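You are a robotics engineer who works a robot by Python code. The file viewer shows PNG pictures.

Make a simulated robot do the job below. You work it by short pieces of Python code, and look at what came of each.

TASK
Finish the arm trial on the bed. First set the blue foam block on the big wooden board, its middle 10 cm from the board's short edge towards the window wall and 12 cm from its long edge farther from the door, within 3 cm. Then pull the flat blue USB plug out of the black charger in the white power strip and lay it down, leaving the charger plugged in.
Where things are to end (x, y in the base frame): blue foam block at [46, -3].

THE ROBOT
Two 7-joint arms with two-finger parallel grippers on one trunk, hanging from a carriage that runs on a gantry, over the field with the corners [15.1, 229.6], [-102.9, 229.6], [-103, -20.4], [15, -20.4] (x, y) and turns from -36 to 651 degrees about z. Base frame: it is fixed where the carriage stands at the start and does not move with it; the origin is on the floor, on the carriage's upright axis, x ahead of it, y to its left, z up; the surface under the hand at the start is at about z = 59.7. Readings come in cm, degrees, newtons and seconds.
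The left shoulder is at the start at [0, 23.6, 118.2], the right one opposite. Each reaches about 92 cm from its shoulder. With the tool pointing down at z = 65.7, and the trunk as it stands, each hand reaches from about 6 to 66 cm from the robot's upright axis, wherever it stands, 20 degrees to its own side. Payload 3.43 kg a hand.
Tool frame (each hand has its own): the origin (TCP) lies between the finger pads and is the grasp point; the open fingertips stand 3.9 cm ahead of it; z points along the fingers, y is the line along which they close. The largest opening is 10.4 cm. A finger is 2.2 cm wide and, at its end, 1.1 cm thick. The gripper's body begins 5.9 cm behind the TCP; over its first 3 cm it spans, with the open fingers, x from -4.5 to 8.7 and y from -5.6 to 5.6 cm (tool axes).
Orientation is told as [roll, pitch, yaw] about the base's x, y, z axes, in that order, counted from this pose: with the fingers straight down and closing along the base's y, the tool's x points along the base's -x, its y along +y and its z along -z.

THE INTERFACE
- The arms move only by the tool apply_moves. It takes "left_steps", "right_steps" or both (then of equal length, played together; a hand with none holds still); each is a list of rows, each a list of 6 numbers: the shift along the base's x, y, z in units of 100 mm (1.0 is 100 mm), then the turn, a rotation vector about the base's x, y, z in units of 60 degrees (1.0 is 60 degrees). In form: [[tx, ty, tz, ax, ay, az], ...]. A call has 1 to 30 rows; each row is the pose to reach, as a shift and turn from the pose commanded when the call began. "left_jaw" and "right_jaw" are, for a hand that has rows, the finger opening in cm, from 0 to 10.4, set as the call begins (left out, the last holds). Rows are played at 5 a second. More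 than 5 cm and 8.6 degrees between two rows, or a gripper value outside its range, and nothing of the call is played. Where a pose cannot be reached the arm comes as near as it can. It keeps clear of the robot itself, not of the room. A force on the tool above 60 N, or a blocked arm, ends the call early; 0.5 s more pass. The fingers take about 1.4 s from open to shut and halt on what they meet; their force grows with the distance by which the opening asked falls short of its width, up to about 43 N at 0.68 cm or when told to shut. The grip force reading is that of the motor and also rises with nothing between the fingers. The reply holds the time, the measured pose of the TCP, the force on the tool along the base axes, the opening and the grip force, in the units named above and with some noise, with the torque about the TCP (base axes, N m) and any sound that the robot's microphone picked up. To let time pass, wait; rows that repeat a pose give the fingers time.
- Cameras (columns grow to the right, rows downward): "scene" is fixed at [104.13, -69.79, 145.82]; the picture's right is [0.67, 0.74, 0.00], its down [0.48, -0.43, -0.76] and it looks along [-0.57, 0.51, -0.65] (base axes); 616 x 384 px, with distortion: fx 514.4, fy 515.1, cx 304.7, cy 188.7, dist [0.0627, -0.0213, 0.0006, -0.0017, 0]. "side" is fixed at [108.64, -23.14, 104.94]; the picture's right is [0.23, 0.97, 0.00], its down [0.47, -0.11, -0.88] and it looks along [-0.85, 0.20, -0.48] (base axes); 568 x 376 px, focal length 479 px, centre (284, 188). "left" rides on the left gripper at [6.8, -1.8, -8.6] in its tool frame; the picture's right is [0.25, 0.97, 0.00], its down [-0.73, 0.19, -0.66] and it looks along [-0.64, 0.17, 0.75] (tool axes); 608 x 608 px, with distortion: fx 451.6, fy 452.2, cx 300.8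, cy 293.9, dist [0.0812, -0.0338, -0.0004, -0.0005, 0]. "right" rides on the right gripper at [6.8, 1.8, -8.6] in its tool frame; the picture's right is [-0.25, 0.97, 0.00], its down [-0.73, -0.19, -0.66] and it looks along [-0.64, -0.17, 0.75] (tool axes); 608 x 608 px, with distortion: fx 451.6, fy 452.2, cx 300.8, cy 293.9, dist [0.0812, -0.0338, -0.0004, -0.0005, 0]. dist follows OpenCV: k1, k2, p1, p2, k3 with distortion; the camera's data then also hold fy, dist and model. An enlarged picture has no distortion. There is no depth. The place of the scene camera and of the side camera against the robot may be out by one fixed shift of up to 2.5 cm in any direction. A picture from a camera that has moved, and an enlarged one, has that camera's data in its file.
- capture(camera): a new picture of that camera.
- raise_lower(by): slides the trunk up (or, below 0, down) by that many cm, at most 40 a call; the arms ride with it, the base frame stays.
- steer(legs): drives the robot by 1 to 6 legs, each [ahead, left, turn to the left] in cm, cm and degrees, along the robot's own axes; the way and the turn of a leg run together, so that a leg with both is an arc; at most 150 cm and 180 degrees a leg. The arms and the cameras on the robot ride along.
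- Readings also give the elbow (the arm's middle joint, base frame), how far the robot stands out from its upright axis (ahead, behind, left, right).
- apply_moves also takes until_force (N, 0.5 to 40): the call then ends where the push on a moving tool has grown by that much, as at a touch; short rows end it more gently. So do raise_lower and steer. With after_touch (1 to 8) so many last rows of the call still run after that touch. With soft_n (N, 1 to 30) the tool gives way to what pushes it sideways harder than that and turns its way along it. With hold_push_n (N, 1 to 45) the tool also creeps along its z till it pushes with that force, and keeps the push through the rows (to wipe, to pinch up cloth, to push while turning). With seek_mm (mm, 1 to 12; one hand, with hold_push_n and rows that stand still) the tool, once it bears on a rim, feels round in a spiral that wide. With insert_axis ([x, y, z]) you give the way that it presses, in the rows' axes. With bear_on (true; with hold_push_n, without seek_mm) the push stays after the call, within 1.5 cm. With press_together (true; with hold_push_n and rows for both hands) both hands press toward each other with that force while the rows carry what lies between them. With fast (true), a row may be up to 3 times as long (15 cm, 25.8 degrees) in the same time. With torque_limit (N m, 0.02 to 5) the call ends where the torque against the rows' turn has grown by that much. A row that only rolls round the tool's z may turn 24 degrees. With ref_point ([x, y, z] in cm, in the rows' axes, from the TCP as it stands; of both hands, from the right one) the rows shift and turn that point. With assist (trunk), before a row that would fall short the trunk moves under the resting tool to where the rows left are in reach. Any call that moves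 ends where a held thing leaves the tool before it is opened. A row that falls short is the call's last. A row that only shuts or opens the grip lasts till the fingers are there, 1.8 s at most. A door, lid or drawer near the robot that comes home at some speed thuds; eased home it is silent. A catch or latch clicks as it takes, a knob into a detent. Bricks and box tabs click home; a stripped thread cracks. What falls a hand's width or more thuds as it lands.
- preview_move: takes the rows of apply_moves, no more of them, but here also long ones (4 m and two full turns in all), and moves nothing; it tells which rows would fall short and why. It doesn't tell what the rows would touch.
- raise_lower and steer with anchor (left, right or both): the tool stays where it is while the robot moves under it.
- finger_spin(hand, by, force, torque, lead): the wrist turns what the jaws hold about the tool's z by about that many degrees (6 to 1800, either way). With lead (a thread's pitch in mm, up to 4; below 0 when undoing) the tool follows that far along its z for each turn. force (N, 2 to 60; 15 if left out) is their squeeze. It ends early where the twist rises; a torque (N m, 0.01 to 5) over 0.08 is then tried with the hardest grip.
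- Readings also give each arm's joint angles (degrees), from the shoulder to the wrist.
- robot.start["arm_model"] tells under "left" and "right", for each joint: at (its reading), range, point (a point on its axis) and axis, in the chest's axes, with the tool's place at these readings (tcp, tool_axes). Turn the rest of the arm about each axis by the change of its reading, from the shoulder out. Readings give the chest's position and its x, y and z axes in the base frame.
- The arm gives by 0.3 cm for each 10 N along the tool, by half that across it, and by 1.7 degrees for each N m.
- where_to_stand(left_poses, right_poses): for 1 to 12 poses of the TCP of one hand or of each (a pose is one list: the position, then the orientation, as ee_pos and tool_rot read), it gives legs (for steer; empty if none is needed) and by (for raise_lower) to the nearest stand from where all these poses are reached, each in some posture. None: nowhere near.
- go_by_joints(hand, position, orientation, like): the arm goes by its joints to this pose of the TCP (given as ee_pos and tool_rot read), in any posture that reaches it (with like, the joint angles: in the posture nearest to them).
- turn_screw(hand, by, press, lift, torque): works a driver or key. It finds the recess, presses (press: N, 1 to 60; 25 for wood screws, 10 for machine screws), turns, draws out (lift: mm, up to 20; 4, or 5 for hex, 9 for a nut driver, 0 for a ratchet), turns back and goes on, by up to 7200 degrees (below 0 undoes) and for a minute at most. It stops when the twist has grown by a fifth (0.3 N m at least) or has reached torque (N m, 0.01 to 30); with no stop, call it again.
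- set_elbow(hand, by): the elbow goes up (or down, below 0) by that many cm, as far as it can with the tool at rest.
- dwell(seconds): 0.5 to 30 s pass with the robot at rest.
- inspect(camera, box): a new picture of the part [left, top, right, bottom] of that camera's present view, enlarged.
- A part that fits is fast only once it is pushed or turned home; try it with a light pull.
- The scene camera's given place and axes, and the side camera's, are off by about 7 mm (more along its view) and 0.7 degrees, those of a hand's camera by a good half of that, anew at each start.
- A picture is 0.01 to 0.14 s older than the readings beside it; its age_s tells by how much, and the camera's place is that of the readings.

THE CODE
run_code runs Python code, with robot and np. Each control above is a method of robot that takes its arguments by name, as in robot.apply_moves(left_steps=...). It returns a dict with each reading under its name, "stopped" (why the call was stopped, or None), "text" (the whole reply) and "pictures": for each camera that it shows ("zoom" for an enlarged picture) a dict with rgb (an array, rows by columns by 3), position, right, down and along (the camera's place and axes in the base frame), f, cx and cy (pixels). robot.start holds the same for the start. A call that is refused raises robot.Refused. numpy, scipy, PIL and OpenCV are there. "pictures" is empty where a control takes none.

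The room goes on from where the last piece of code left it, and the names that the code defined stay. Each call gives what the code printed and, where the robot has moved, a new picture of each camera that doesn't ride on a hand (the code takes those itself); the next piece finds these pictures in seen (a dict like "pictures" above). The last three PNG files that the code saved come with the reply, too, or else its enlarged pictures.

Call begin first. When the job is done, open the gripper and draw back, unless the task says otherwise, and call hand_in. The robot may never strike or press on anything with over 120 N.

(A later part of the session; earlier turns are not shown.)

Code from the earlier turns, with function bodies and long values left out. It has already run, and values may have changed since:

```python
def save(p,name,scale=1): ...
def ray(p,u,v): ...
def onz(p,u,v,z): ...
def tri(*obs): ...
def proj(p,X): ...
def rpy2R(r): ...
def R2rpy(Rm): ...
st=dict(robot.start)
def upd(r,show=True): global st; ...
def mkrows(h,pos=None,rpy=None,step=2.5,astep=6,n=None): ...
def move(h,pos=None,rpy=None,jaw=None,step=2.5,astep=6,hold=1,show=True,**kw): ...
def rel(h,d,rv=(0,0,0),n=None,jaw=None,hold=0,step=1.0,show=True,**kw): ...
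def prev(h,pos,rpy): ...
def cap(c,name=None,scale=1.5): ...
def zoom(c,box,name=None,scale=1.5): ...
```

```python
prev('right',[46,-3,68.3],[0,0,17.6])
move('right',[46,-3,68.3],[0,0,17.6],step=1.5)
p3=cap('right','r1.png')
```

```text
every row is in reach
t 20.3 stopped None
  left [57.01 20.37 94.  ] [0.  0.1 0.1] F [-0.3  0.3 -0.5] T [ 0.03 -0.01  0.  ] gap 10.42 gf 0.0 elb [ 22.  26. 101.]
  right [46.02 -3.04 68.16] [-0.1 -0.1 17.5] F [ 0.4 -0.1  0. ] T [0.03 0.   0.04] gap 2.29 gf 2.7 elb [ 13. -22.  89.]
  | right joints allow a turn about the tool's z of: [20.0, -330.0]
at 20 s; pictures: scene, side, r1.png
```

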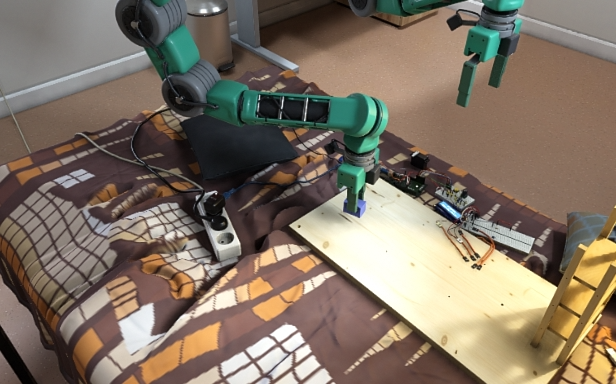

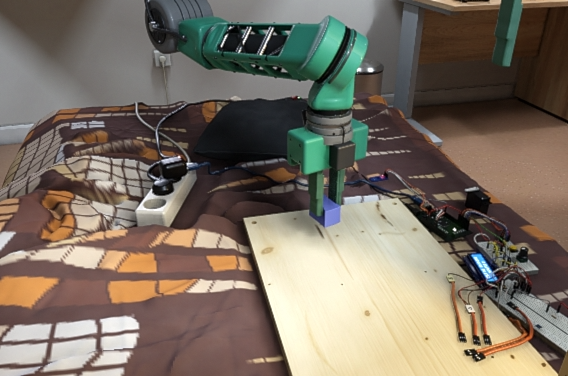

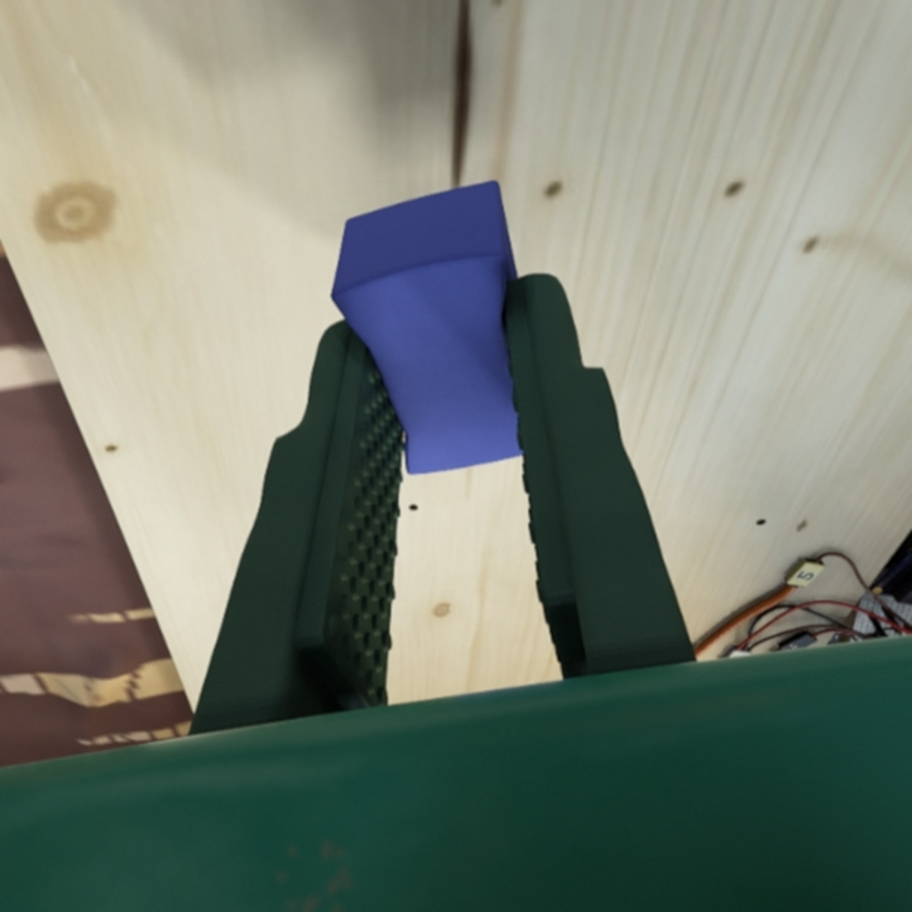

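```python
move('right',[46,-3,65.2],[0,0,17.6],step=1)
move('right',[46,-3,64.1],[0,0,17.6],step=0.25,until_force=2.5)
upd(robot.dwell(seconds=0.6))
zz=zoom('side',[280,180,380,260],'z1.png')
```

```text
t 21.5 stopped None
  left [56.98 20.36 93.99] [0.  0.1 0.1] F [-0.3 -0.2 -0.6] T [-0.04  0.    0.01] gap 10.42 gf 0.0 elb [ 22.  26. 101.]
  right [46.11 -2.96 65.29] [-0.2  0.2 17.5] F [ 0.3 -0.6 -0.4] T [ 0.03 -0.01  0.01] gap 2.29 gf 2.6 elb [ 13. -21.  89.]
  | right joints allow a turn about the tool's z of: [20.0, -330.0]
t 22.8 stopped None
  left [56.99 20.37 94.  ] [0.  0.1 0.1] F [-0.7 -0.9  0.5] T [ 0.    0.02 -0.01] gap 10.42 gf 0.0 elb [ 22.  26. 101.]
  right [45.95 -3.23 64.09] [-0.2  0.2 17.5] F [-0.1 -0.2  1. ] T [-0.02  0.    0.02] gap 2.29 gf 2.1 elb [ 13. -21.  89.]
  | right joints allow a turn about the tool's z of: [10.0, -330.0]
t 23.4 stopped None
  left [56.99 20.36 93.99] [0.  0.1 0.1] F [-0.1 -0.3  0.5] T [0.02 0.01 0.02] gap 10.42 gf 0.1 elb [ 22.  26. 101.]
  right [45.93 -3.24 64.09] [-0.2  0.2 17.5] F [-0.3  0.1  0.8] T [ 0.03  0.01 -0.02] gap 2.29 gf 3.0 elb [ 13. -21.  89.]
at 23 s; pictures: scene, side, z1.png
```

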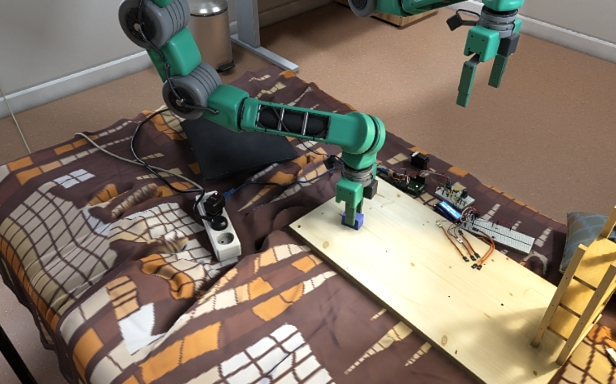

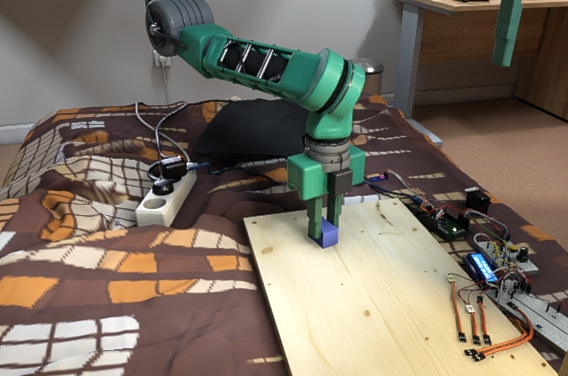

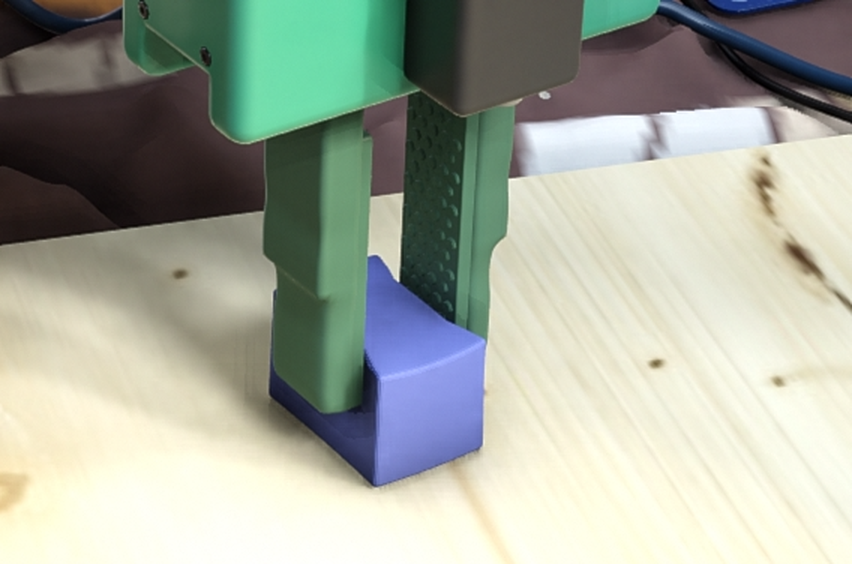

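```python
rel('right',[0,0,0],n=1,jaw=5.5,hold=3)
move('right',[46,-3.2,73],[0,0,17.6],step=1.5)
p4=cap('right','r1.png')
move('right',[38,-10,82],[0,0,0],jaw=8)
p5=cap('right','r2.png')
zz=zoom('side',[230,170,430,290],'z1.png')
```

```text
t 25.4 stopped None
  left [56.98 20.37 93.99] [0.  0.1 0.1] F [ 1.1 -0.8 -0.3] T [ 0.02 -0.02  0.01] gap 10.42 gf 0.0 elb [ 22.  26. 101.]
  right [45.93 -3.24 64.09] [-0.2  0.2 17.5] F [0.4 0.  0.2] T [ 0.    0.03 -0.01] gap 5.52 gf 0.1 elb [ 13. -21.  89.]
  | right joints allow a turn about the tool's z of: [10.0, -330.0]
t 27.3 stopped None
  left [56.97 20.36 93.99] [0.  0.1 0.1] F [-0.3  0.1  0.6] T [0.02 0.   0.02] gap 10.42 gf 0.0 elb [ 22.  26. 101.]
  right [45.9  -3.34 72.89] [ 0.3 -0.4 17.5] F [-0.5 -0.1 -0.2] T [ 0.02 -0.01 -0.02] gap 5.52 gf 0.1 elb [ 13. -21.  90.]
  | right joints allow a turn about the tool's z of: [30.0, -330.0]
t 29.0 stopped None
  left [57.   20.38 94.  ] [0.  0.1 0.1] F [0.1 0.7 0.2] T [ 0.01  0.04 -0.04] gap 10.42 gf 0.1 elb [ 22.  26. 101.]
  right [38.18 -9.59 81.98] [0.2 0.4 0.5] F [-0.1 -0.1  0.3] T [ 0.01  0.01 -0.02] gap 8.05 gf 0.0 elb [  5. -24.  93.]
  | right joints allow a turn about the tool's z of: [40.0, -320.0]
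at 29 s; pictures: scene, side, r1.png, r2.png, z1.png
```

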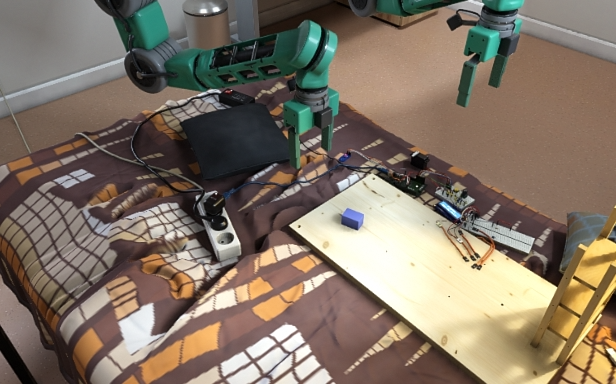

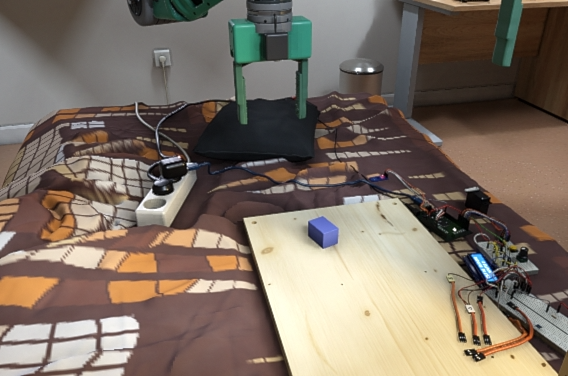

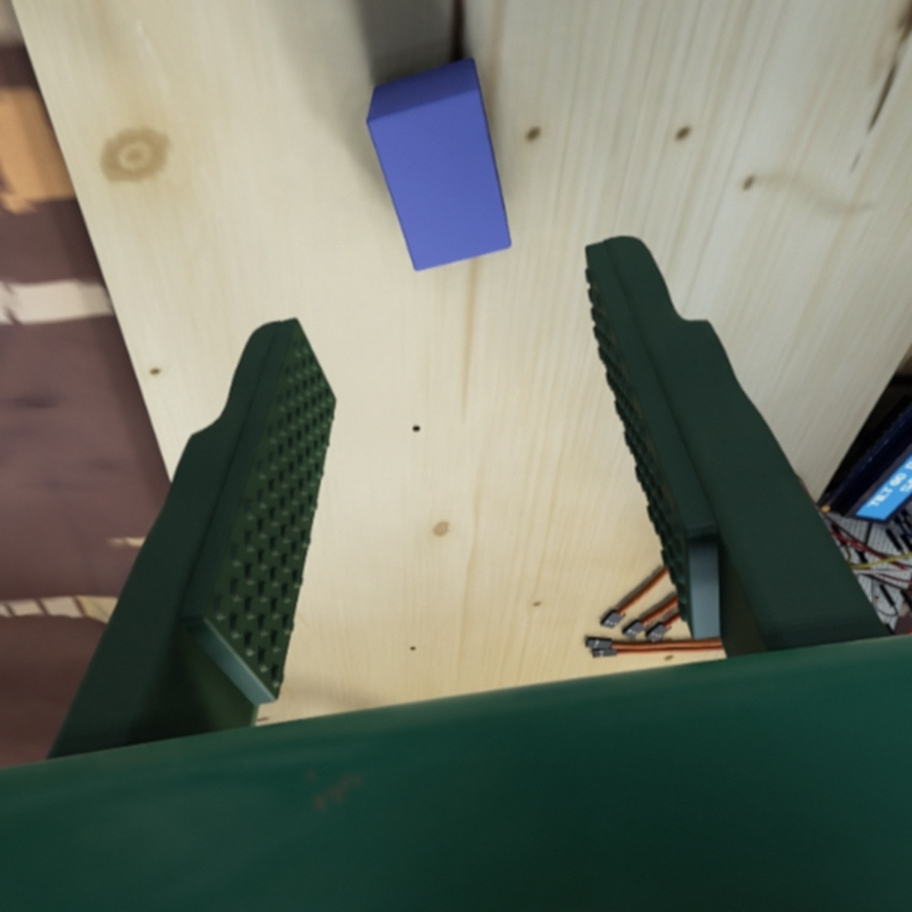

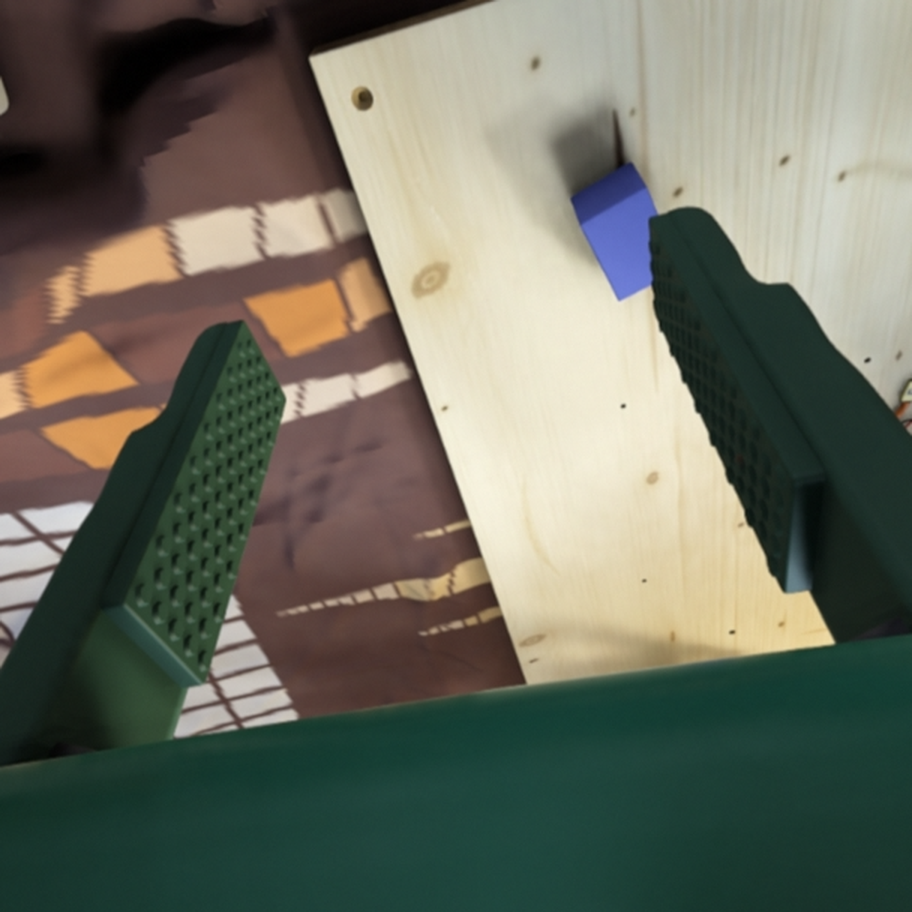

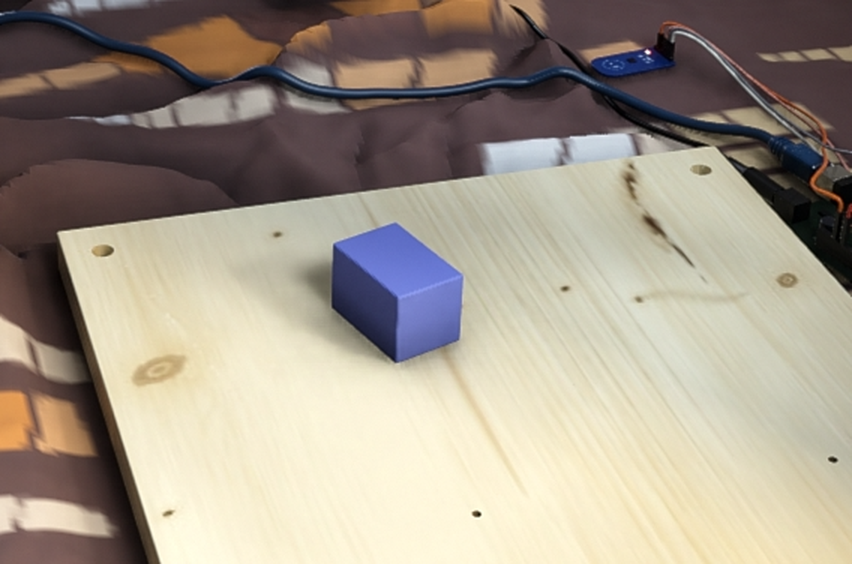

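```python
Q=np.array([onz(p4,u/1.5,v/1.5,62.7) for u,v in [(367,121),(479,89),(511,246),(417,270)]]);print('block',Q.mean(0).round(2))
print('corner',onz(p5,310/1.5,56/1.5,59.7).round(2),onz(p5,525/1.5,682/1.5,59.7).round(2))
move('right',[46,-18,86],[0,0,0])
upd(robot.steer(legs=[[-32,-21,0]]))
print(st['robot x, y, heading'],st['chest position'])
```

```text
block [46.11 -3.18 62.7 ]
corner [ 36.18 -14.91  59.7 ] [ 85.26 -14.79  59.7 ]
t 30.4 stopped None
  left [57.01 20.35 94.  ] [0.  0.1 0.1] F [-0.5  0.9 -0.3] T [0.03 0.02 0.02] gap 10.42 gf 0.2 elb [ 22.  25. 101.]
  right [ 45.72 -18.42  85.98] [-0.1 -0.1 -0.4] F [-0.6 -0.6  0. ] T [ 0.   -0.01  0.02] gap 8.05 gf 0.0 elb [ 10. -21.  95.]
  | right joints allow a turn about the tool's z of: [60.0, -300.0]
t 33.2 stopped None
  left [23.64 -1.45 93.83] [0.  0.1 0.1] F [0.4 0.1 1.1] T [ 0.03 -0.01  0.02] gap 10.42 gf 0.1 elb [-11.   3. 101.]
  right [ 12.39 -40.18  85.91] [-0.2 -0.2 -0.5] F [0.2 0.4 0.6] T [ 0.01  0.02 -0.01] gap 8.05 gf 0.0 elb [-23. -43.  95.]
[-19.3, -18.73, -0.0] [-19.28, -18.9, 119.3]
at 33 s; pictures: scene, side
```

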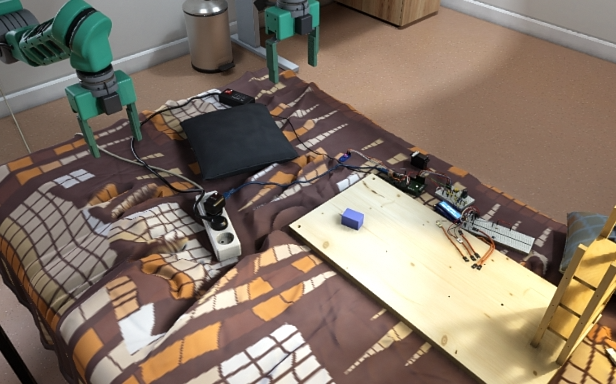

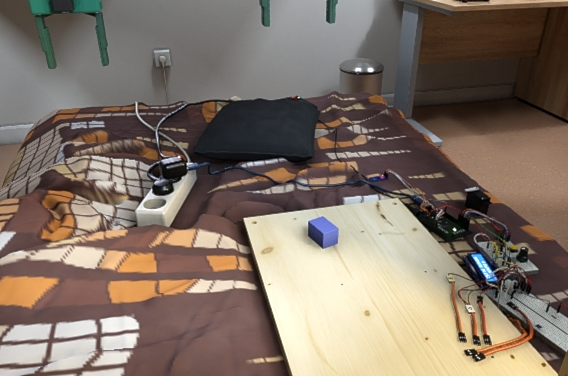

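```python
prev('right',[20,-45,84],[0,0,90]); prev('left',[21,-12,82],[0,0,-90])
move('right',[20,-45,84],[0,0,90])
move('left',[21,-12,82],[0,0,-90],jaw=8)
l1=cap('left','l1.png'); r1=cap('right','r1.png')
```

```text
every row is in reach
every row is in reach
t 37.8 stopped None
  left [23.65 -1.45 93.84] [0.  0.1 0.1] F [0.  0.1 0. ] T [0.02 0.01 0.  ] gap 10.42 gf 0.1 elb [-11.   4. 101.]
  right [ 20.21 -44.99  84.02] [-0.3  0.1 90. ] F [-0.1 -0.8  0.1] T [-0.01 -0.01 -0.01] gap 8.05 gf 0.1 elb [-17. -43.  97.]
  | right joints allow a turn about the tool's z of: [160.0, -210.0]
t 41.3 stopped None
  left [ 20.96 -12.17  82.02] [ -0.2   0.1 -90.2] F [-0.2 -0.1 -0.2] T [-0.03  0.01  0.02] gap 7.98 gf 0.2 elb [-13.   2.  97.]
  right [ 20.05 -44.96  84.06] [-0.3  0.2 89.9] F [-0.2  0.5 -0.7] T [-0.02  0.    0.  ] gap 8.05 gf 0.1 elb [-17. -43.  97.]
  | left joints allow a turn about the tool's z of: [240.0, -130.0]
at 41 s; pictures: scene, side, l1.png, r1.png
```

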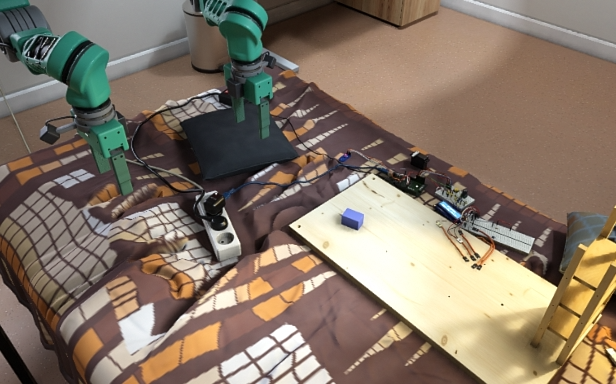

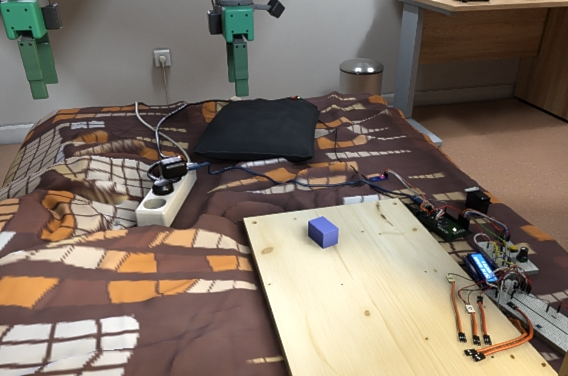

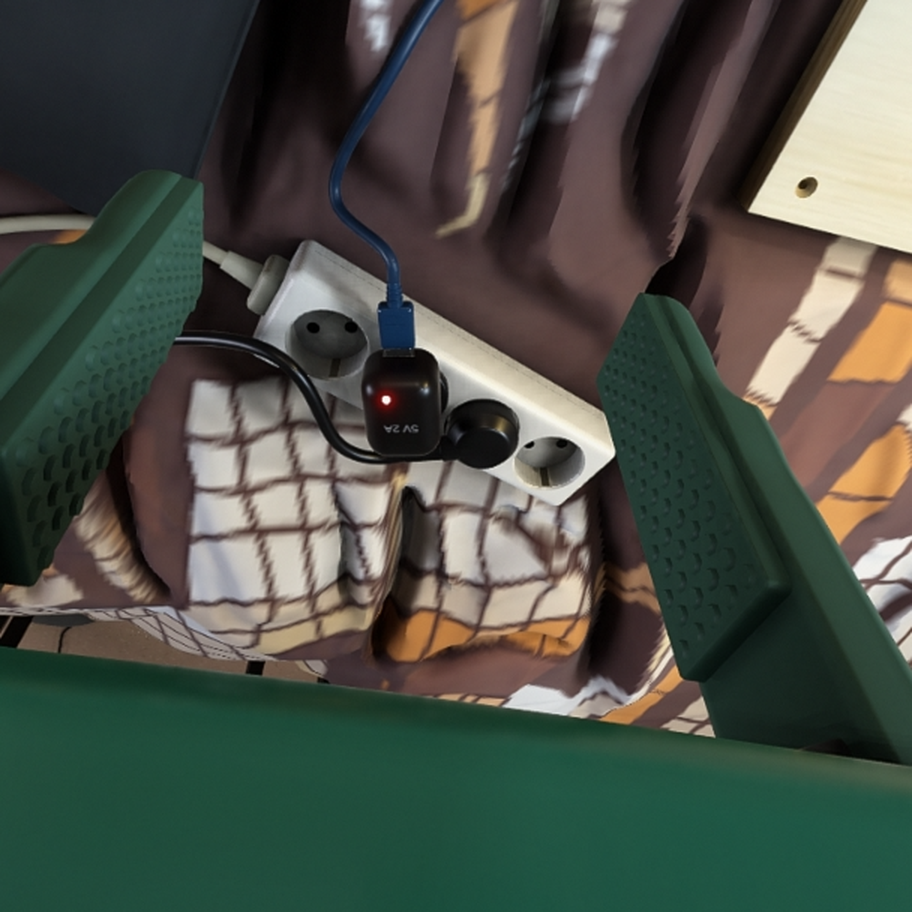

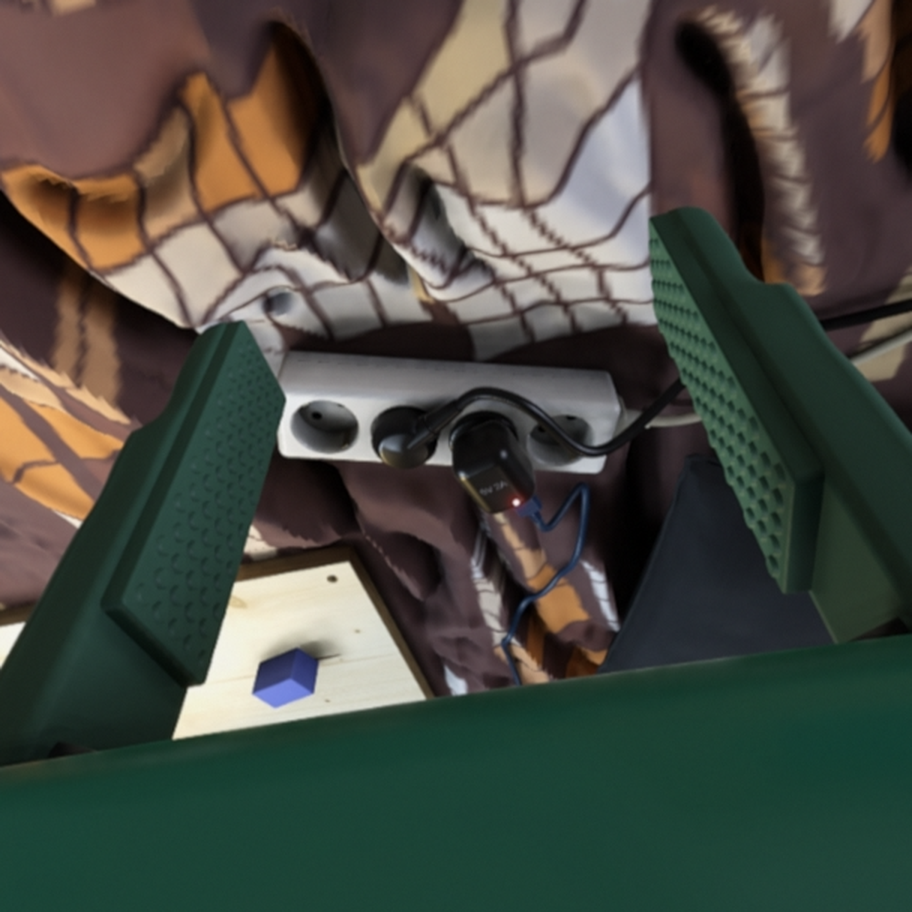

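```python
LED0=np.array([21.3,-24.5,66.])
def zat(c,X,half,name,scale=1.5):
    p=cap(c);u,v=proj(p,X)[0]
    H,W=p['rgb'].shape[:2]
    hy=half*H/W
    u=min(max(u,half),W-half);v=min(max(v,hy),H-hy)
    z=zoom(c,[u-half,v-hy,u+half,v+hy],name,scale)
    if c in('left','right'): z['tcp']=np.array(st[c+'_ee_pos']);z['rpy']=np.array(st[c+'_tool_rot']);z['full']=p
    return z
T=[21.3,-23,64.5]
a1=zat('left',T,70,'a1.png')
move('left',[21,-22,77],[0,0,-75],show=False)
a2=zat('left',T,100,'a2.png')
move('left',[26,-18,76],[0,0,-110],show=False)
a3=zat('left',T,100,'a3.png')
```

```text
at 44 s; pictures: scene, side, a1.png, a2.png, a3.png
```

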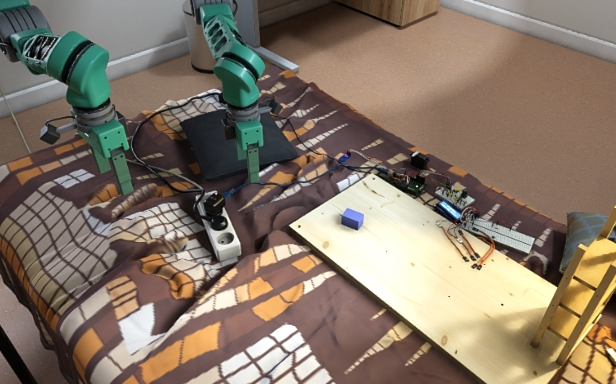

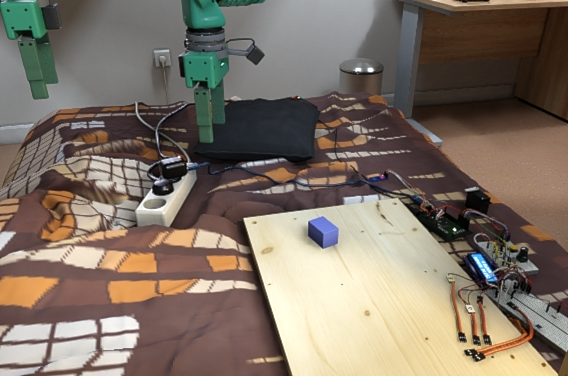

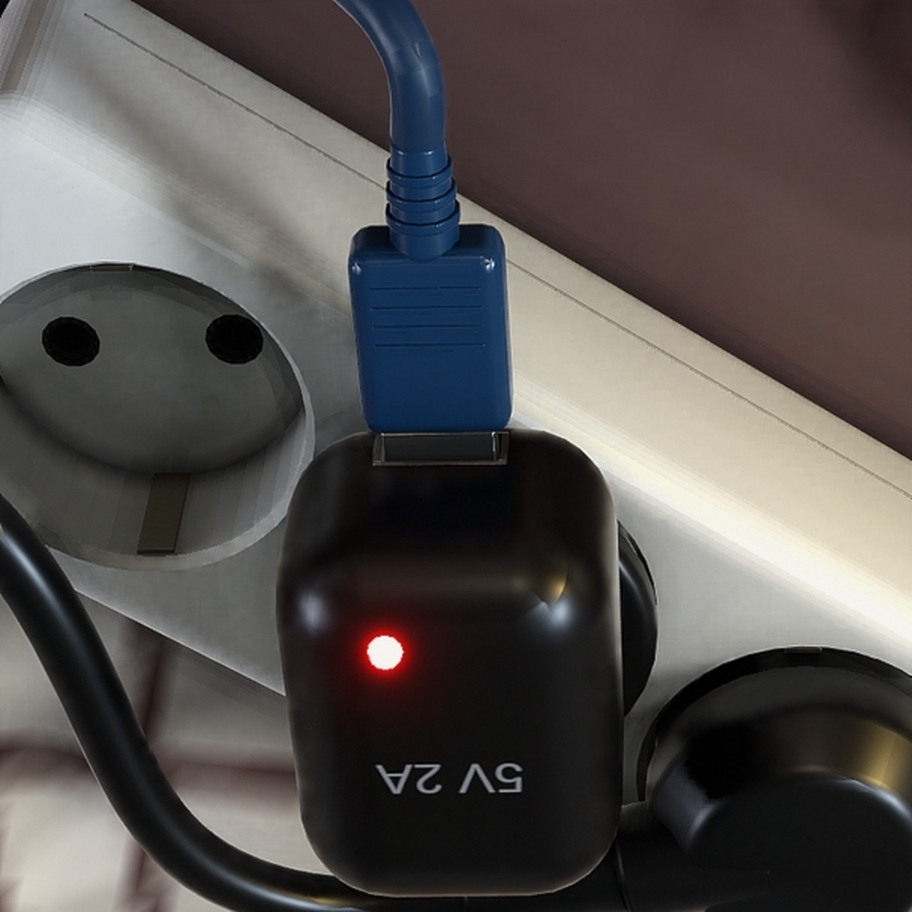

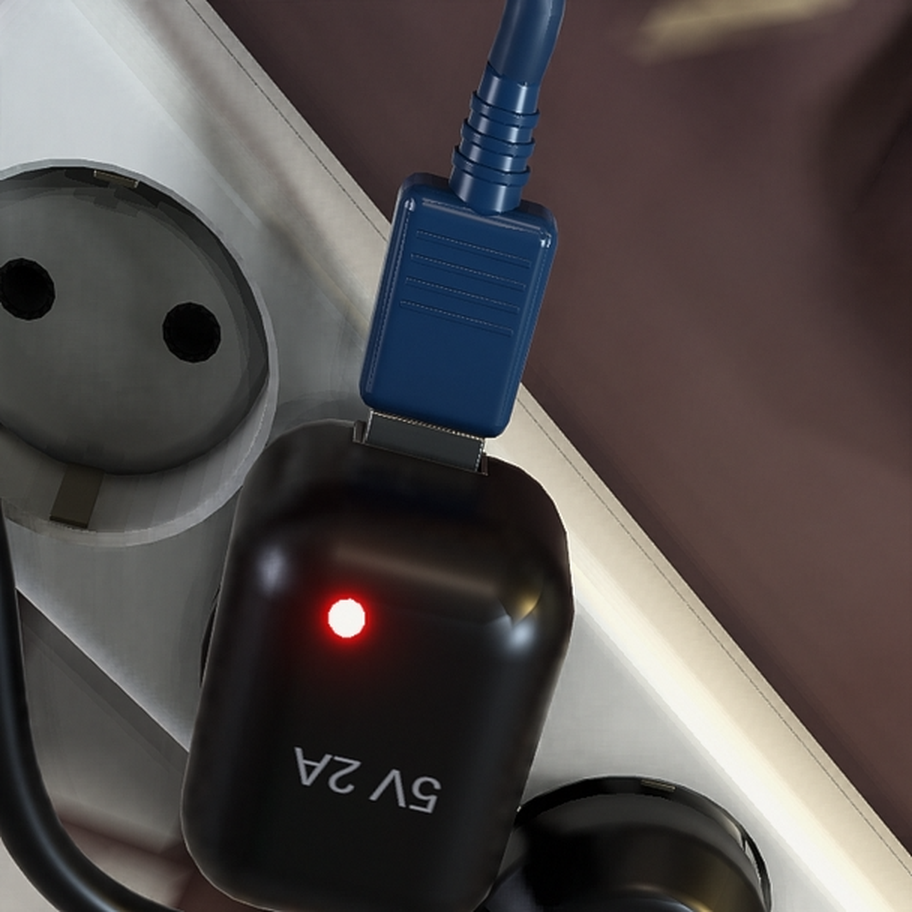

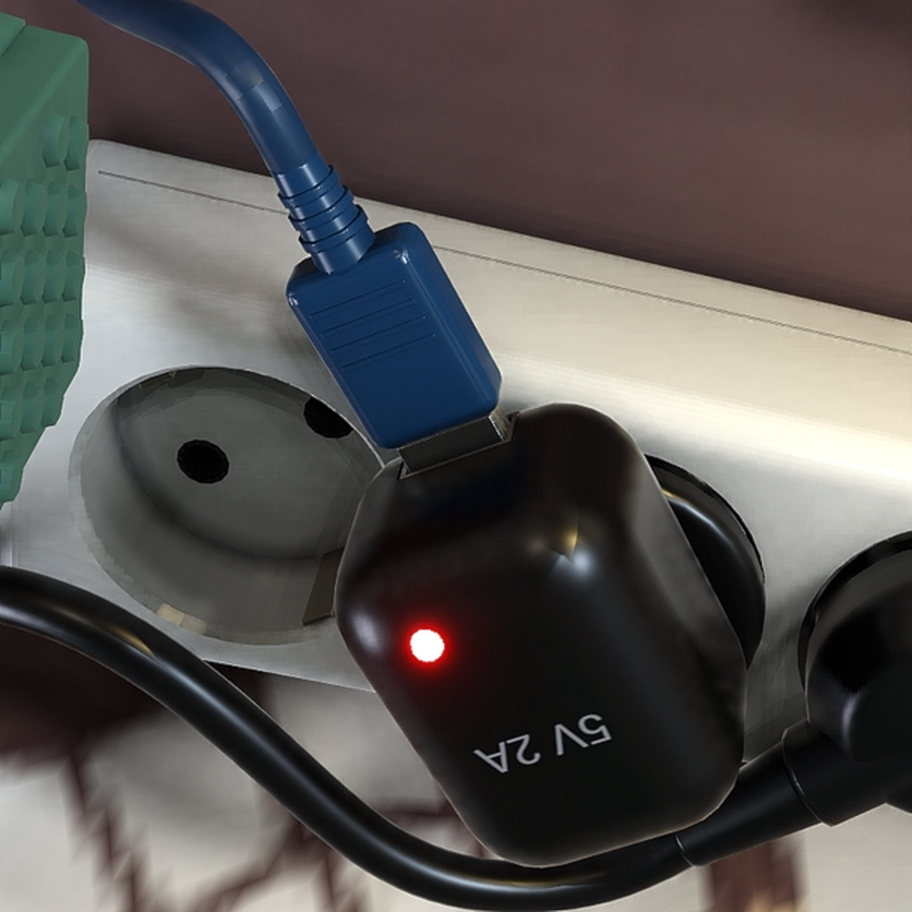

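```python
obs={'LED':[(385,652),(346,618),(427,645)],
'A':[(376,765),(295,747),(474,750)],
'5':[(522,793),(434,813),(610,739)],
'g4l':[(376,344),(401,302),(333,368)],'g4r':[(485,346),(512,332),(424,332)],
'g1l':[(371,287),(417,232),(309,316)],'g1r':[(481,288),(530,261),(402,281)],
'pl':[(373,464),(354,441),(400,479)],'pr':[(507,463),(486,473),(510,440)],
'hole':[(71,340),(26,288),(203,461)]}
PT={}
for k,v in obs.items():
    X,e=tri(*[(p,u/1.5,w/1.5) for p,(u,w) in zip((a1,a2,a3),v)]);PT[k]=X;print(k,X,e)
for a,b in(('g4l','g4r'),('g1l','g1r'),('pl','pr')):
    d=PT[b]-PT[a];print(a,b,d,np.degrees(np.arctan2(d[1],d[0])))
d=(PT['g1l']+PT['g1r']-PT['pl']-PT['pr'])/2;print(d,np.degrees(np.arctan2(d[1],d[0])))
for p in (a1,a2,a3):
    print(np.round([onz(p,u/1.5,v/1.5,PT['g1l'][2]) for u,v in [obs[k][(a1 is p)*0+(a2 is p)*1+(a3 is p)*2] for k in('g4l','g4r','g1l','g1r')]],2).tolist())
    Rt=rpy2R(p['rpy']);print('cam in tool',(Rt.T@(p['position']-p['tcp'])).round(2))
```

```text
LED [ 20.91 -24.5   66.1 ] [0.05, 0.02, 0.04]
A [ 21.12 -26.05  66.1 ] [0.05, 0.02, 0.04]
5 [ 22.74 -25.97  66.18] [0.04, 0.01, 0.04]
g4l [ 20.17 -22.04  64.21] [0.06, 0.06, 0.08]
g4r [ 21.27 -21.73  64.23] [0.07, 0.06, 0.11]
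g1l [ 20.01 -21.45  64.08] [0.05, 0.04, 0.06]
g1r [ 21.12 -21.14  64.1 ] [0.06, 0.03, 0.07]
pl [ 20.46 -23.65  63.97] [0.06, 0.03, 0.05]
pr [ 21.85 -23.25  63.97] [0.07, 0.04, 0.05]
hole [ 16.82 -25.17  60.53] [0.06, 0.04, 0.06]
g4l g4r [1.1  0.31 0.02] 15.738801437449421
g1l g1r [1.11 0.31 0.02] 15.603947145056688
pl pr [1.39 0.4  0.  ] 16.054219662775687
[-0.59   2.155  0.12 ] 105.31134614282234
[[20.23, -22.15, 64.08], [21.34, -21.88, 64.08], [20.05, -21.49, 64.08], [21.15, -21.21, 64.08]]
cam in tool [ 6.69 -1.84 -8.71]
[[20.17, -22.14, 64.08], [21.29, -21.83, 64.08], [19.99, -21.48, 64.08], [21.09, -21.16, 64.08]]
cam in tool [ 6.82 -1.83 -8.72]
[[20.1, -22.03, 64.08], [21.21, -21.69, 64.08], [20.0, -21.38, 64.08], [21.11, -21.07, 64.08]]
cam in tool [ 6.52 -1.64 -8.7 ]
at 44 s; pictures: none, as the robot has not moved
```

```python
print('clip',tri((a1,155/1.5,551/1.5),(a2,72/1.5,523/1.5),(a3,316/1.5,622/1.5)))
b3=zat('left',[25,-26.5,63],110,'b3.png')
move('left',[24,-24,76],[0,0,-74.3],show=False,hold=3)
b2=zat('left',[24,-26,63.5],120,'b2.png')
move('left',[22,-12,76],[0,0,-74.3],show=False,hold=3,jaw=4)
b1=zat('left',[24,-26,63.5],110,'b1.png')
```

```text
clip (array([ 18.29, -26.74,  62.22]), [0.03, 0.02, 0.03])
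at 48 s; pictures: scene, side, b3.png, b2.png, b1.png
```

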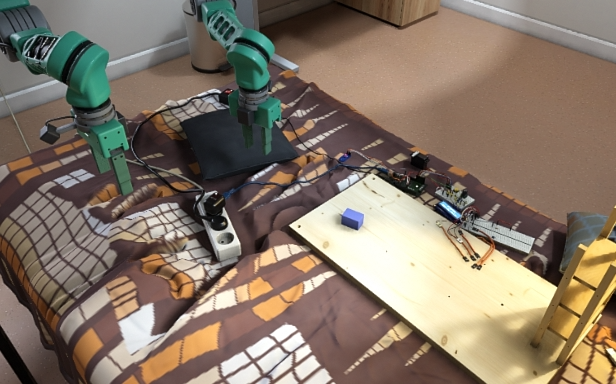

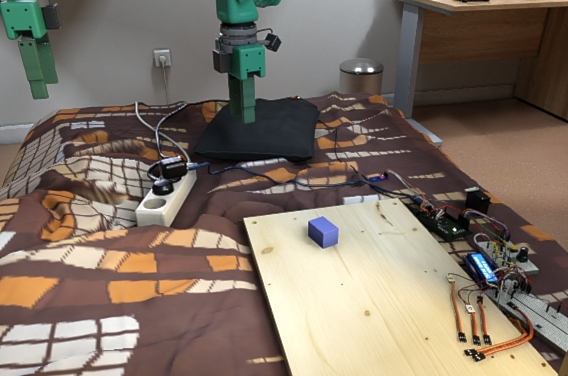

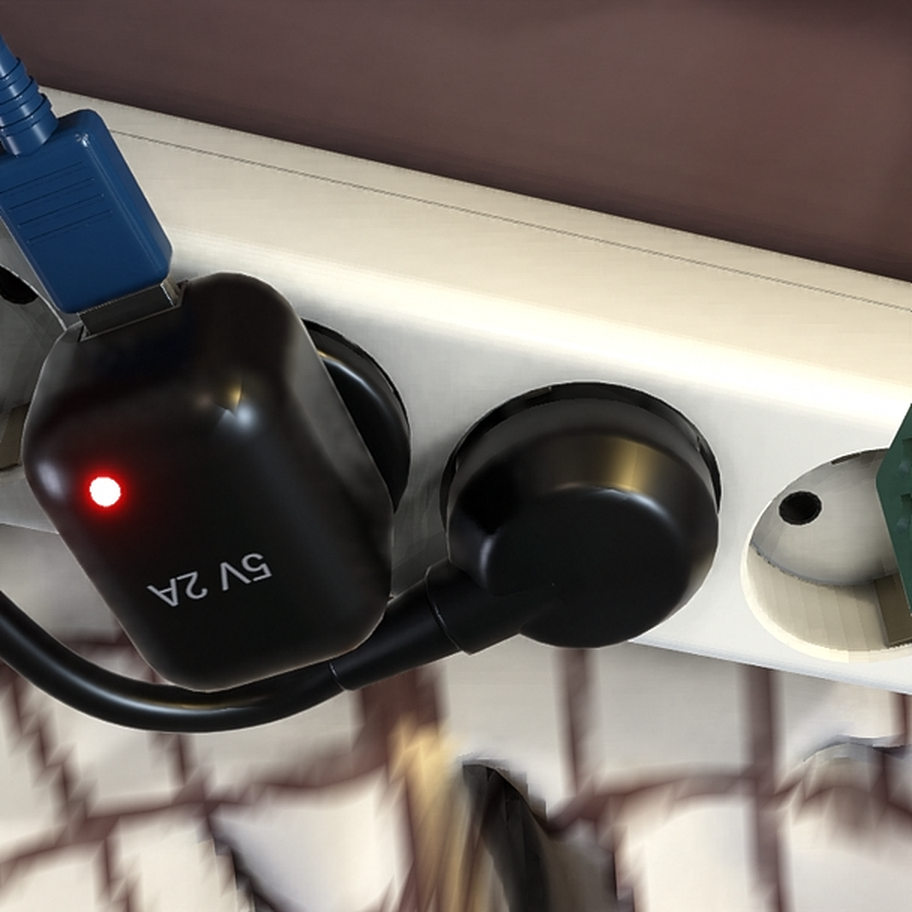

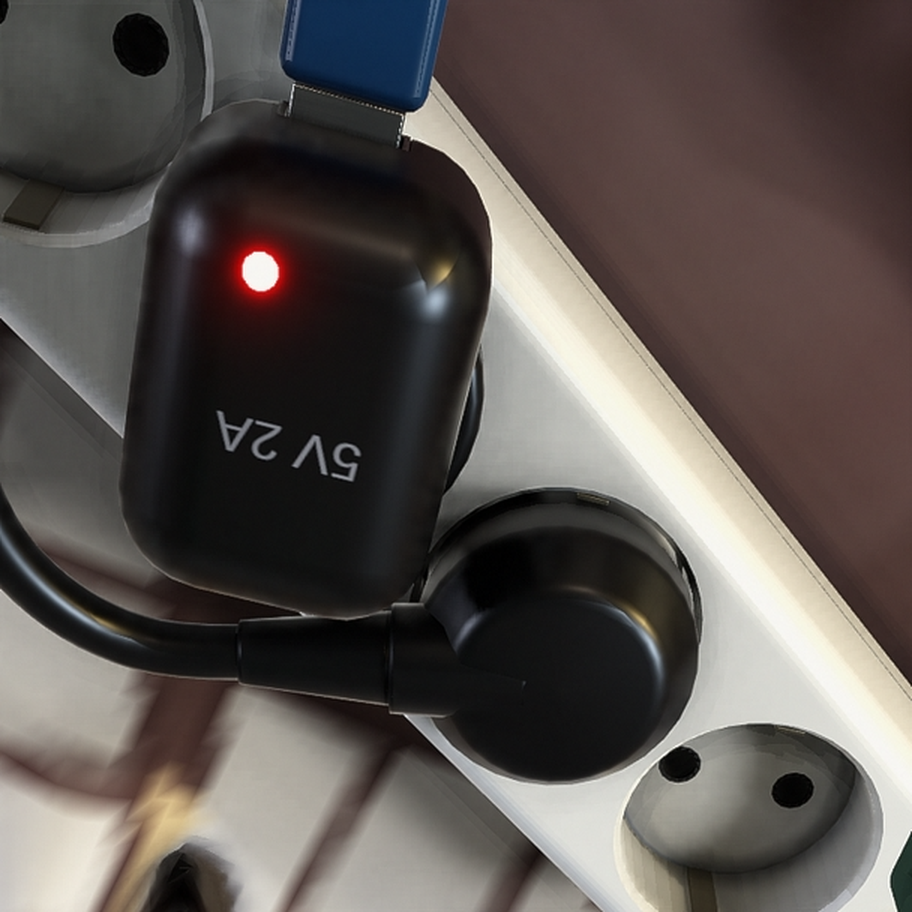

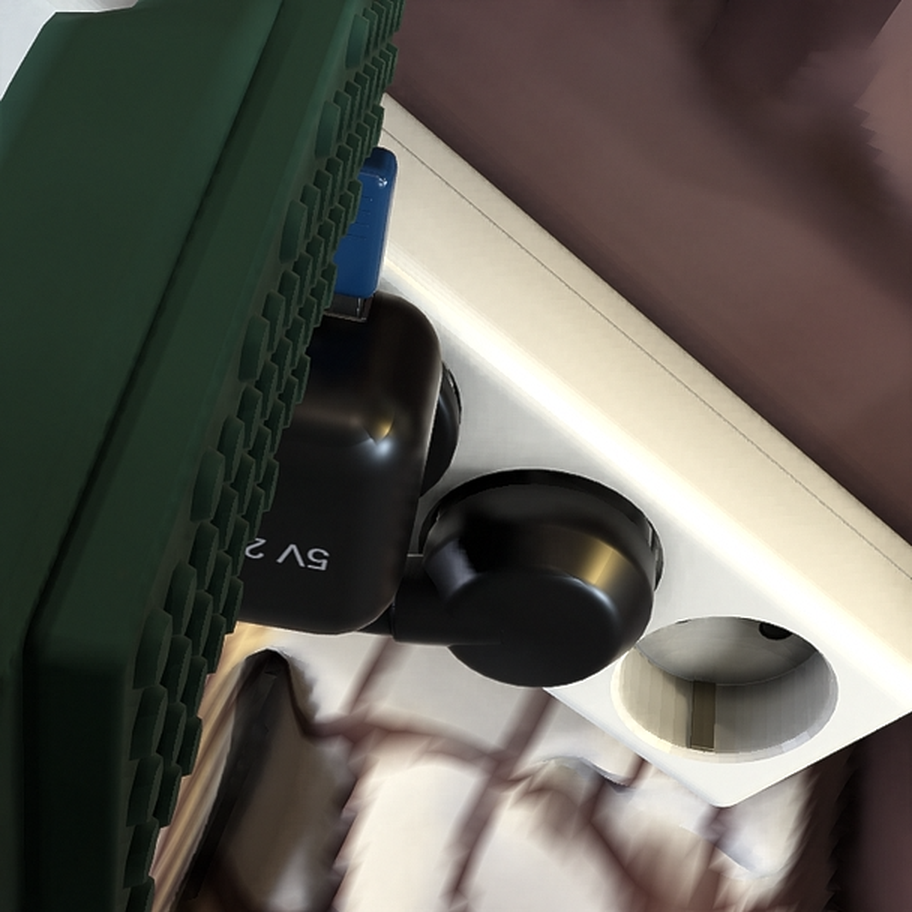

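```python
print('neigh top',tri((b3,552/1.5,586/1.5),(b2,524/1.5,684/1.5),(b1,500/1.5,640/1.5)))
print('5',tri((b3,271/1.5,576/1.5),(b2,355/1.5,481/1.5),(b1,327/1.5,570/1.5)))
print('LED',tri((b3,105/1.5,491/1.5),(b2,260/1.5,271/1.5)))
print('sleeve end',tri((b3,338/1.5,676/1.5),(b2,238/1.5,651/1.5)))
az=np.radians(105.7);U=np.array([np.cos(az),np.sin(az),0]);V=np.array([U[1],-U[0],0]);Z=np.array([0,0,1.])
PORT=(PT['pl']+PT['pr'])/2
def loc(X): X=np.array(X)-PORT; return np.array([X@U,X@V,X[2]+PORT[2]]).round(2)
def glob(s,t,z): X=PORT+s*U+t*V; X[2]=z; return X
print({k:loc(v).tolist() for k,v in PT.items()})
for nm,(u,v),z in [('L',(122,470),65.4),('R',(445,490),65.4),('L2',(150,215),65.4),('R2',(490,270),65.4),('back',(260,602),65.7),('neigh',(560,680),64.3)]:
    print(nm,loc(onz(b2,u/1.5,v/1.5,z)))
for nm,(u,v),z in [('rear l',(405,195),64.1),('rear r',(555,235),64.1),('front l',(362,400),64.1),('front r',(510,437),64.1)]:
    print(nm,loc(onz(a2,u/1.5,v/1.5,z)))
move('left',[40,-3,76],[0,0,-74.3],show=False,hold=2,jaw=6)
f6=zoom('left',[100,90,500,490],'f6.png');f6['tcp']=np.array(st['left_ee_pos']);f6['rpy']=np.array(st['left_tool_rot']);f6['gap']=st['left_finger_gap']
rel('left',[0,0,0],n=1,jaw=2,hold=4,show=False)
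f2=zoom('left',[100,90,500,490],'f2.png');f2['tcp']=np.array(st['left_ee_pos']);f2['rpy']=np.array(st['left_tool_rot']);f2['gap']=st['left_finger_gap']
print(f6['gap'],f2['gap'])
```

```text
neigh top (array([ 26.1 , -27.96,  64.62]), [0.23, 0.04, 0.25])
5 (array([ 22.69, -25.82,  66.51]), [0.16, 0.04, 0.2])
LED (array([ 20.92, -24.43,  66.12]), [0.0, 0.0])
sleeve end (array([ 22.83, -29.96,  63.61]), [0.05, 0.05])
{'LED': [-0.94, -0.52, 66.1], 'A': [-2.49, -0.74, 66.1], '5': [-2.85, 0.84, 66.18], 'g4l': [1.62, -0.57, 64.21], 'g4r': [1.62, 0.58, 64.23], 'g1l': [2.24, -0.56, 64.08], 'g1r': [2.23, 0.59, 64.1], 'pl': [-0.0, -0.72, 63.97], 'pr': [0.0, 0.72, 63.97], 'hole': [-0.48, -4.64, 60.53]}
L [-3.69 -1.73 65.4 ]
R [-2.99  1.91 65.4 ]
L2 [-0.86 -1.74 65.4 ]
R2 [-0.5   1.83 65.4 ]
back [-4.77e+00  6.00e-02  6.57e+01]
neigh [-5.63  4.03 64.3 ]
rear l [ 2.52 -0.78 64.1 ]
rear r [ 2.52  0.73 64.1 ]
front l [ 0.49 -0.76 64.1 ]
front r [ 0.49  0.81 64.1 ]
6.01 1.98
at 52 s; pictures: scene, side, f6.png, f2.png
```

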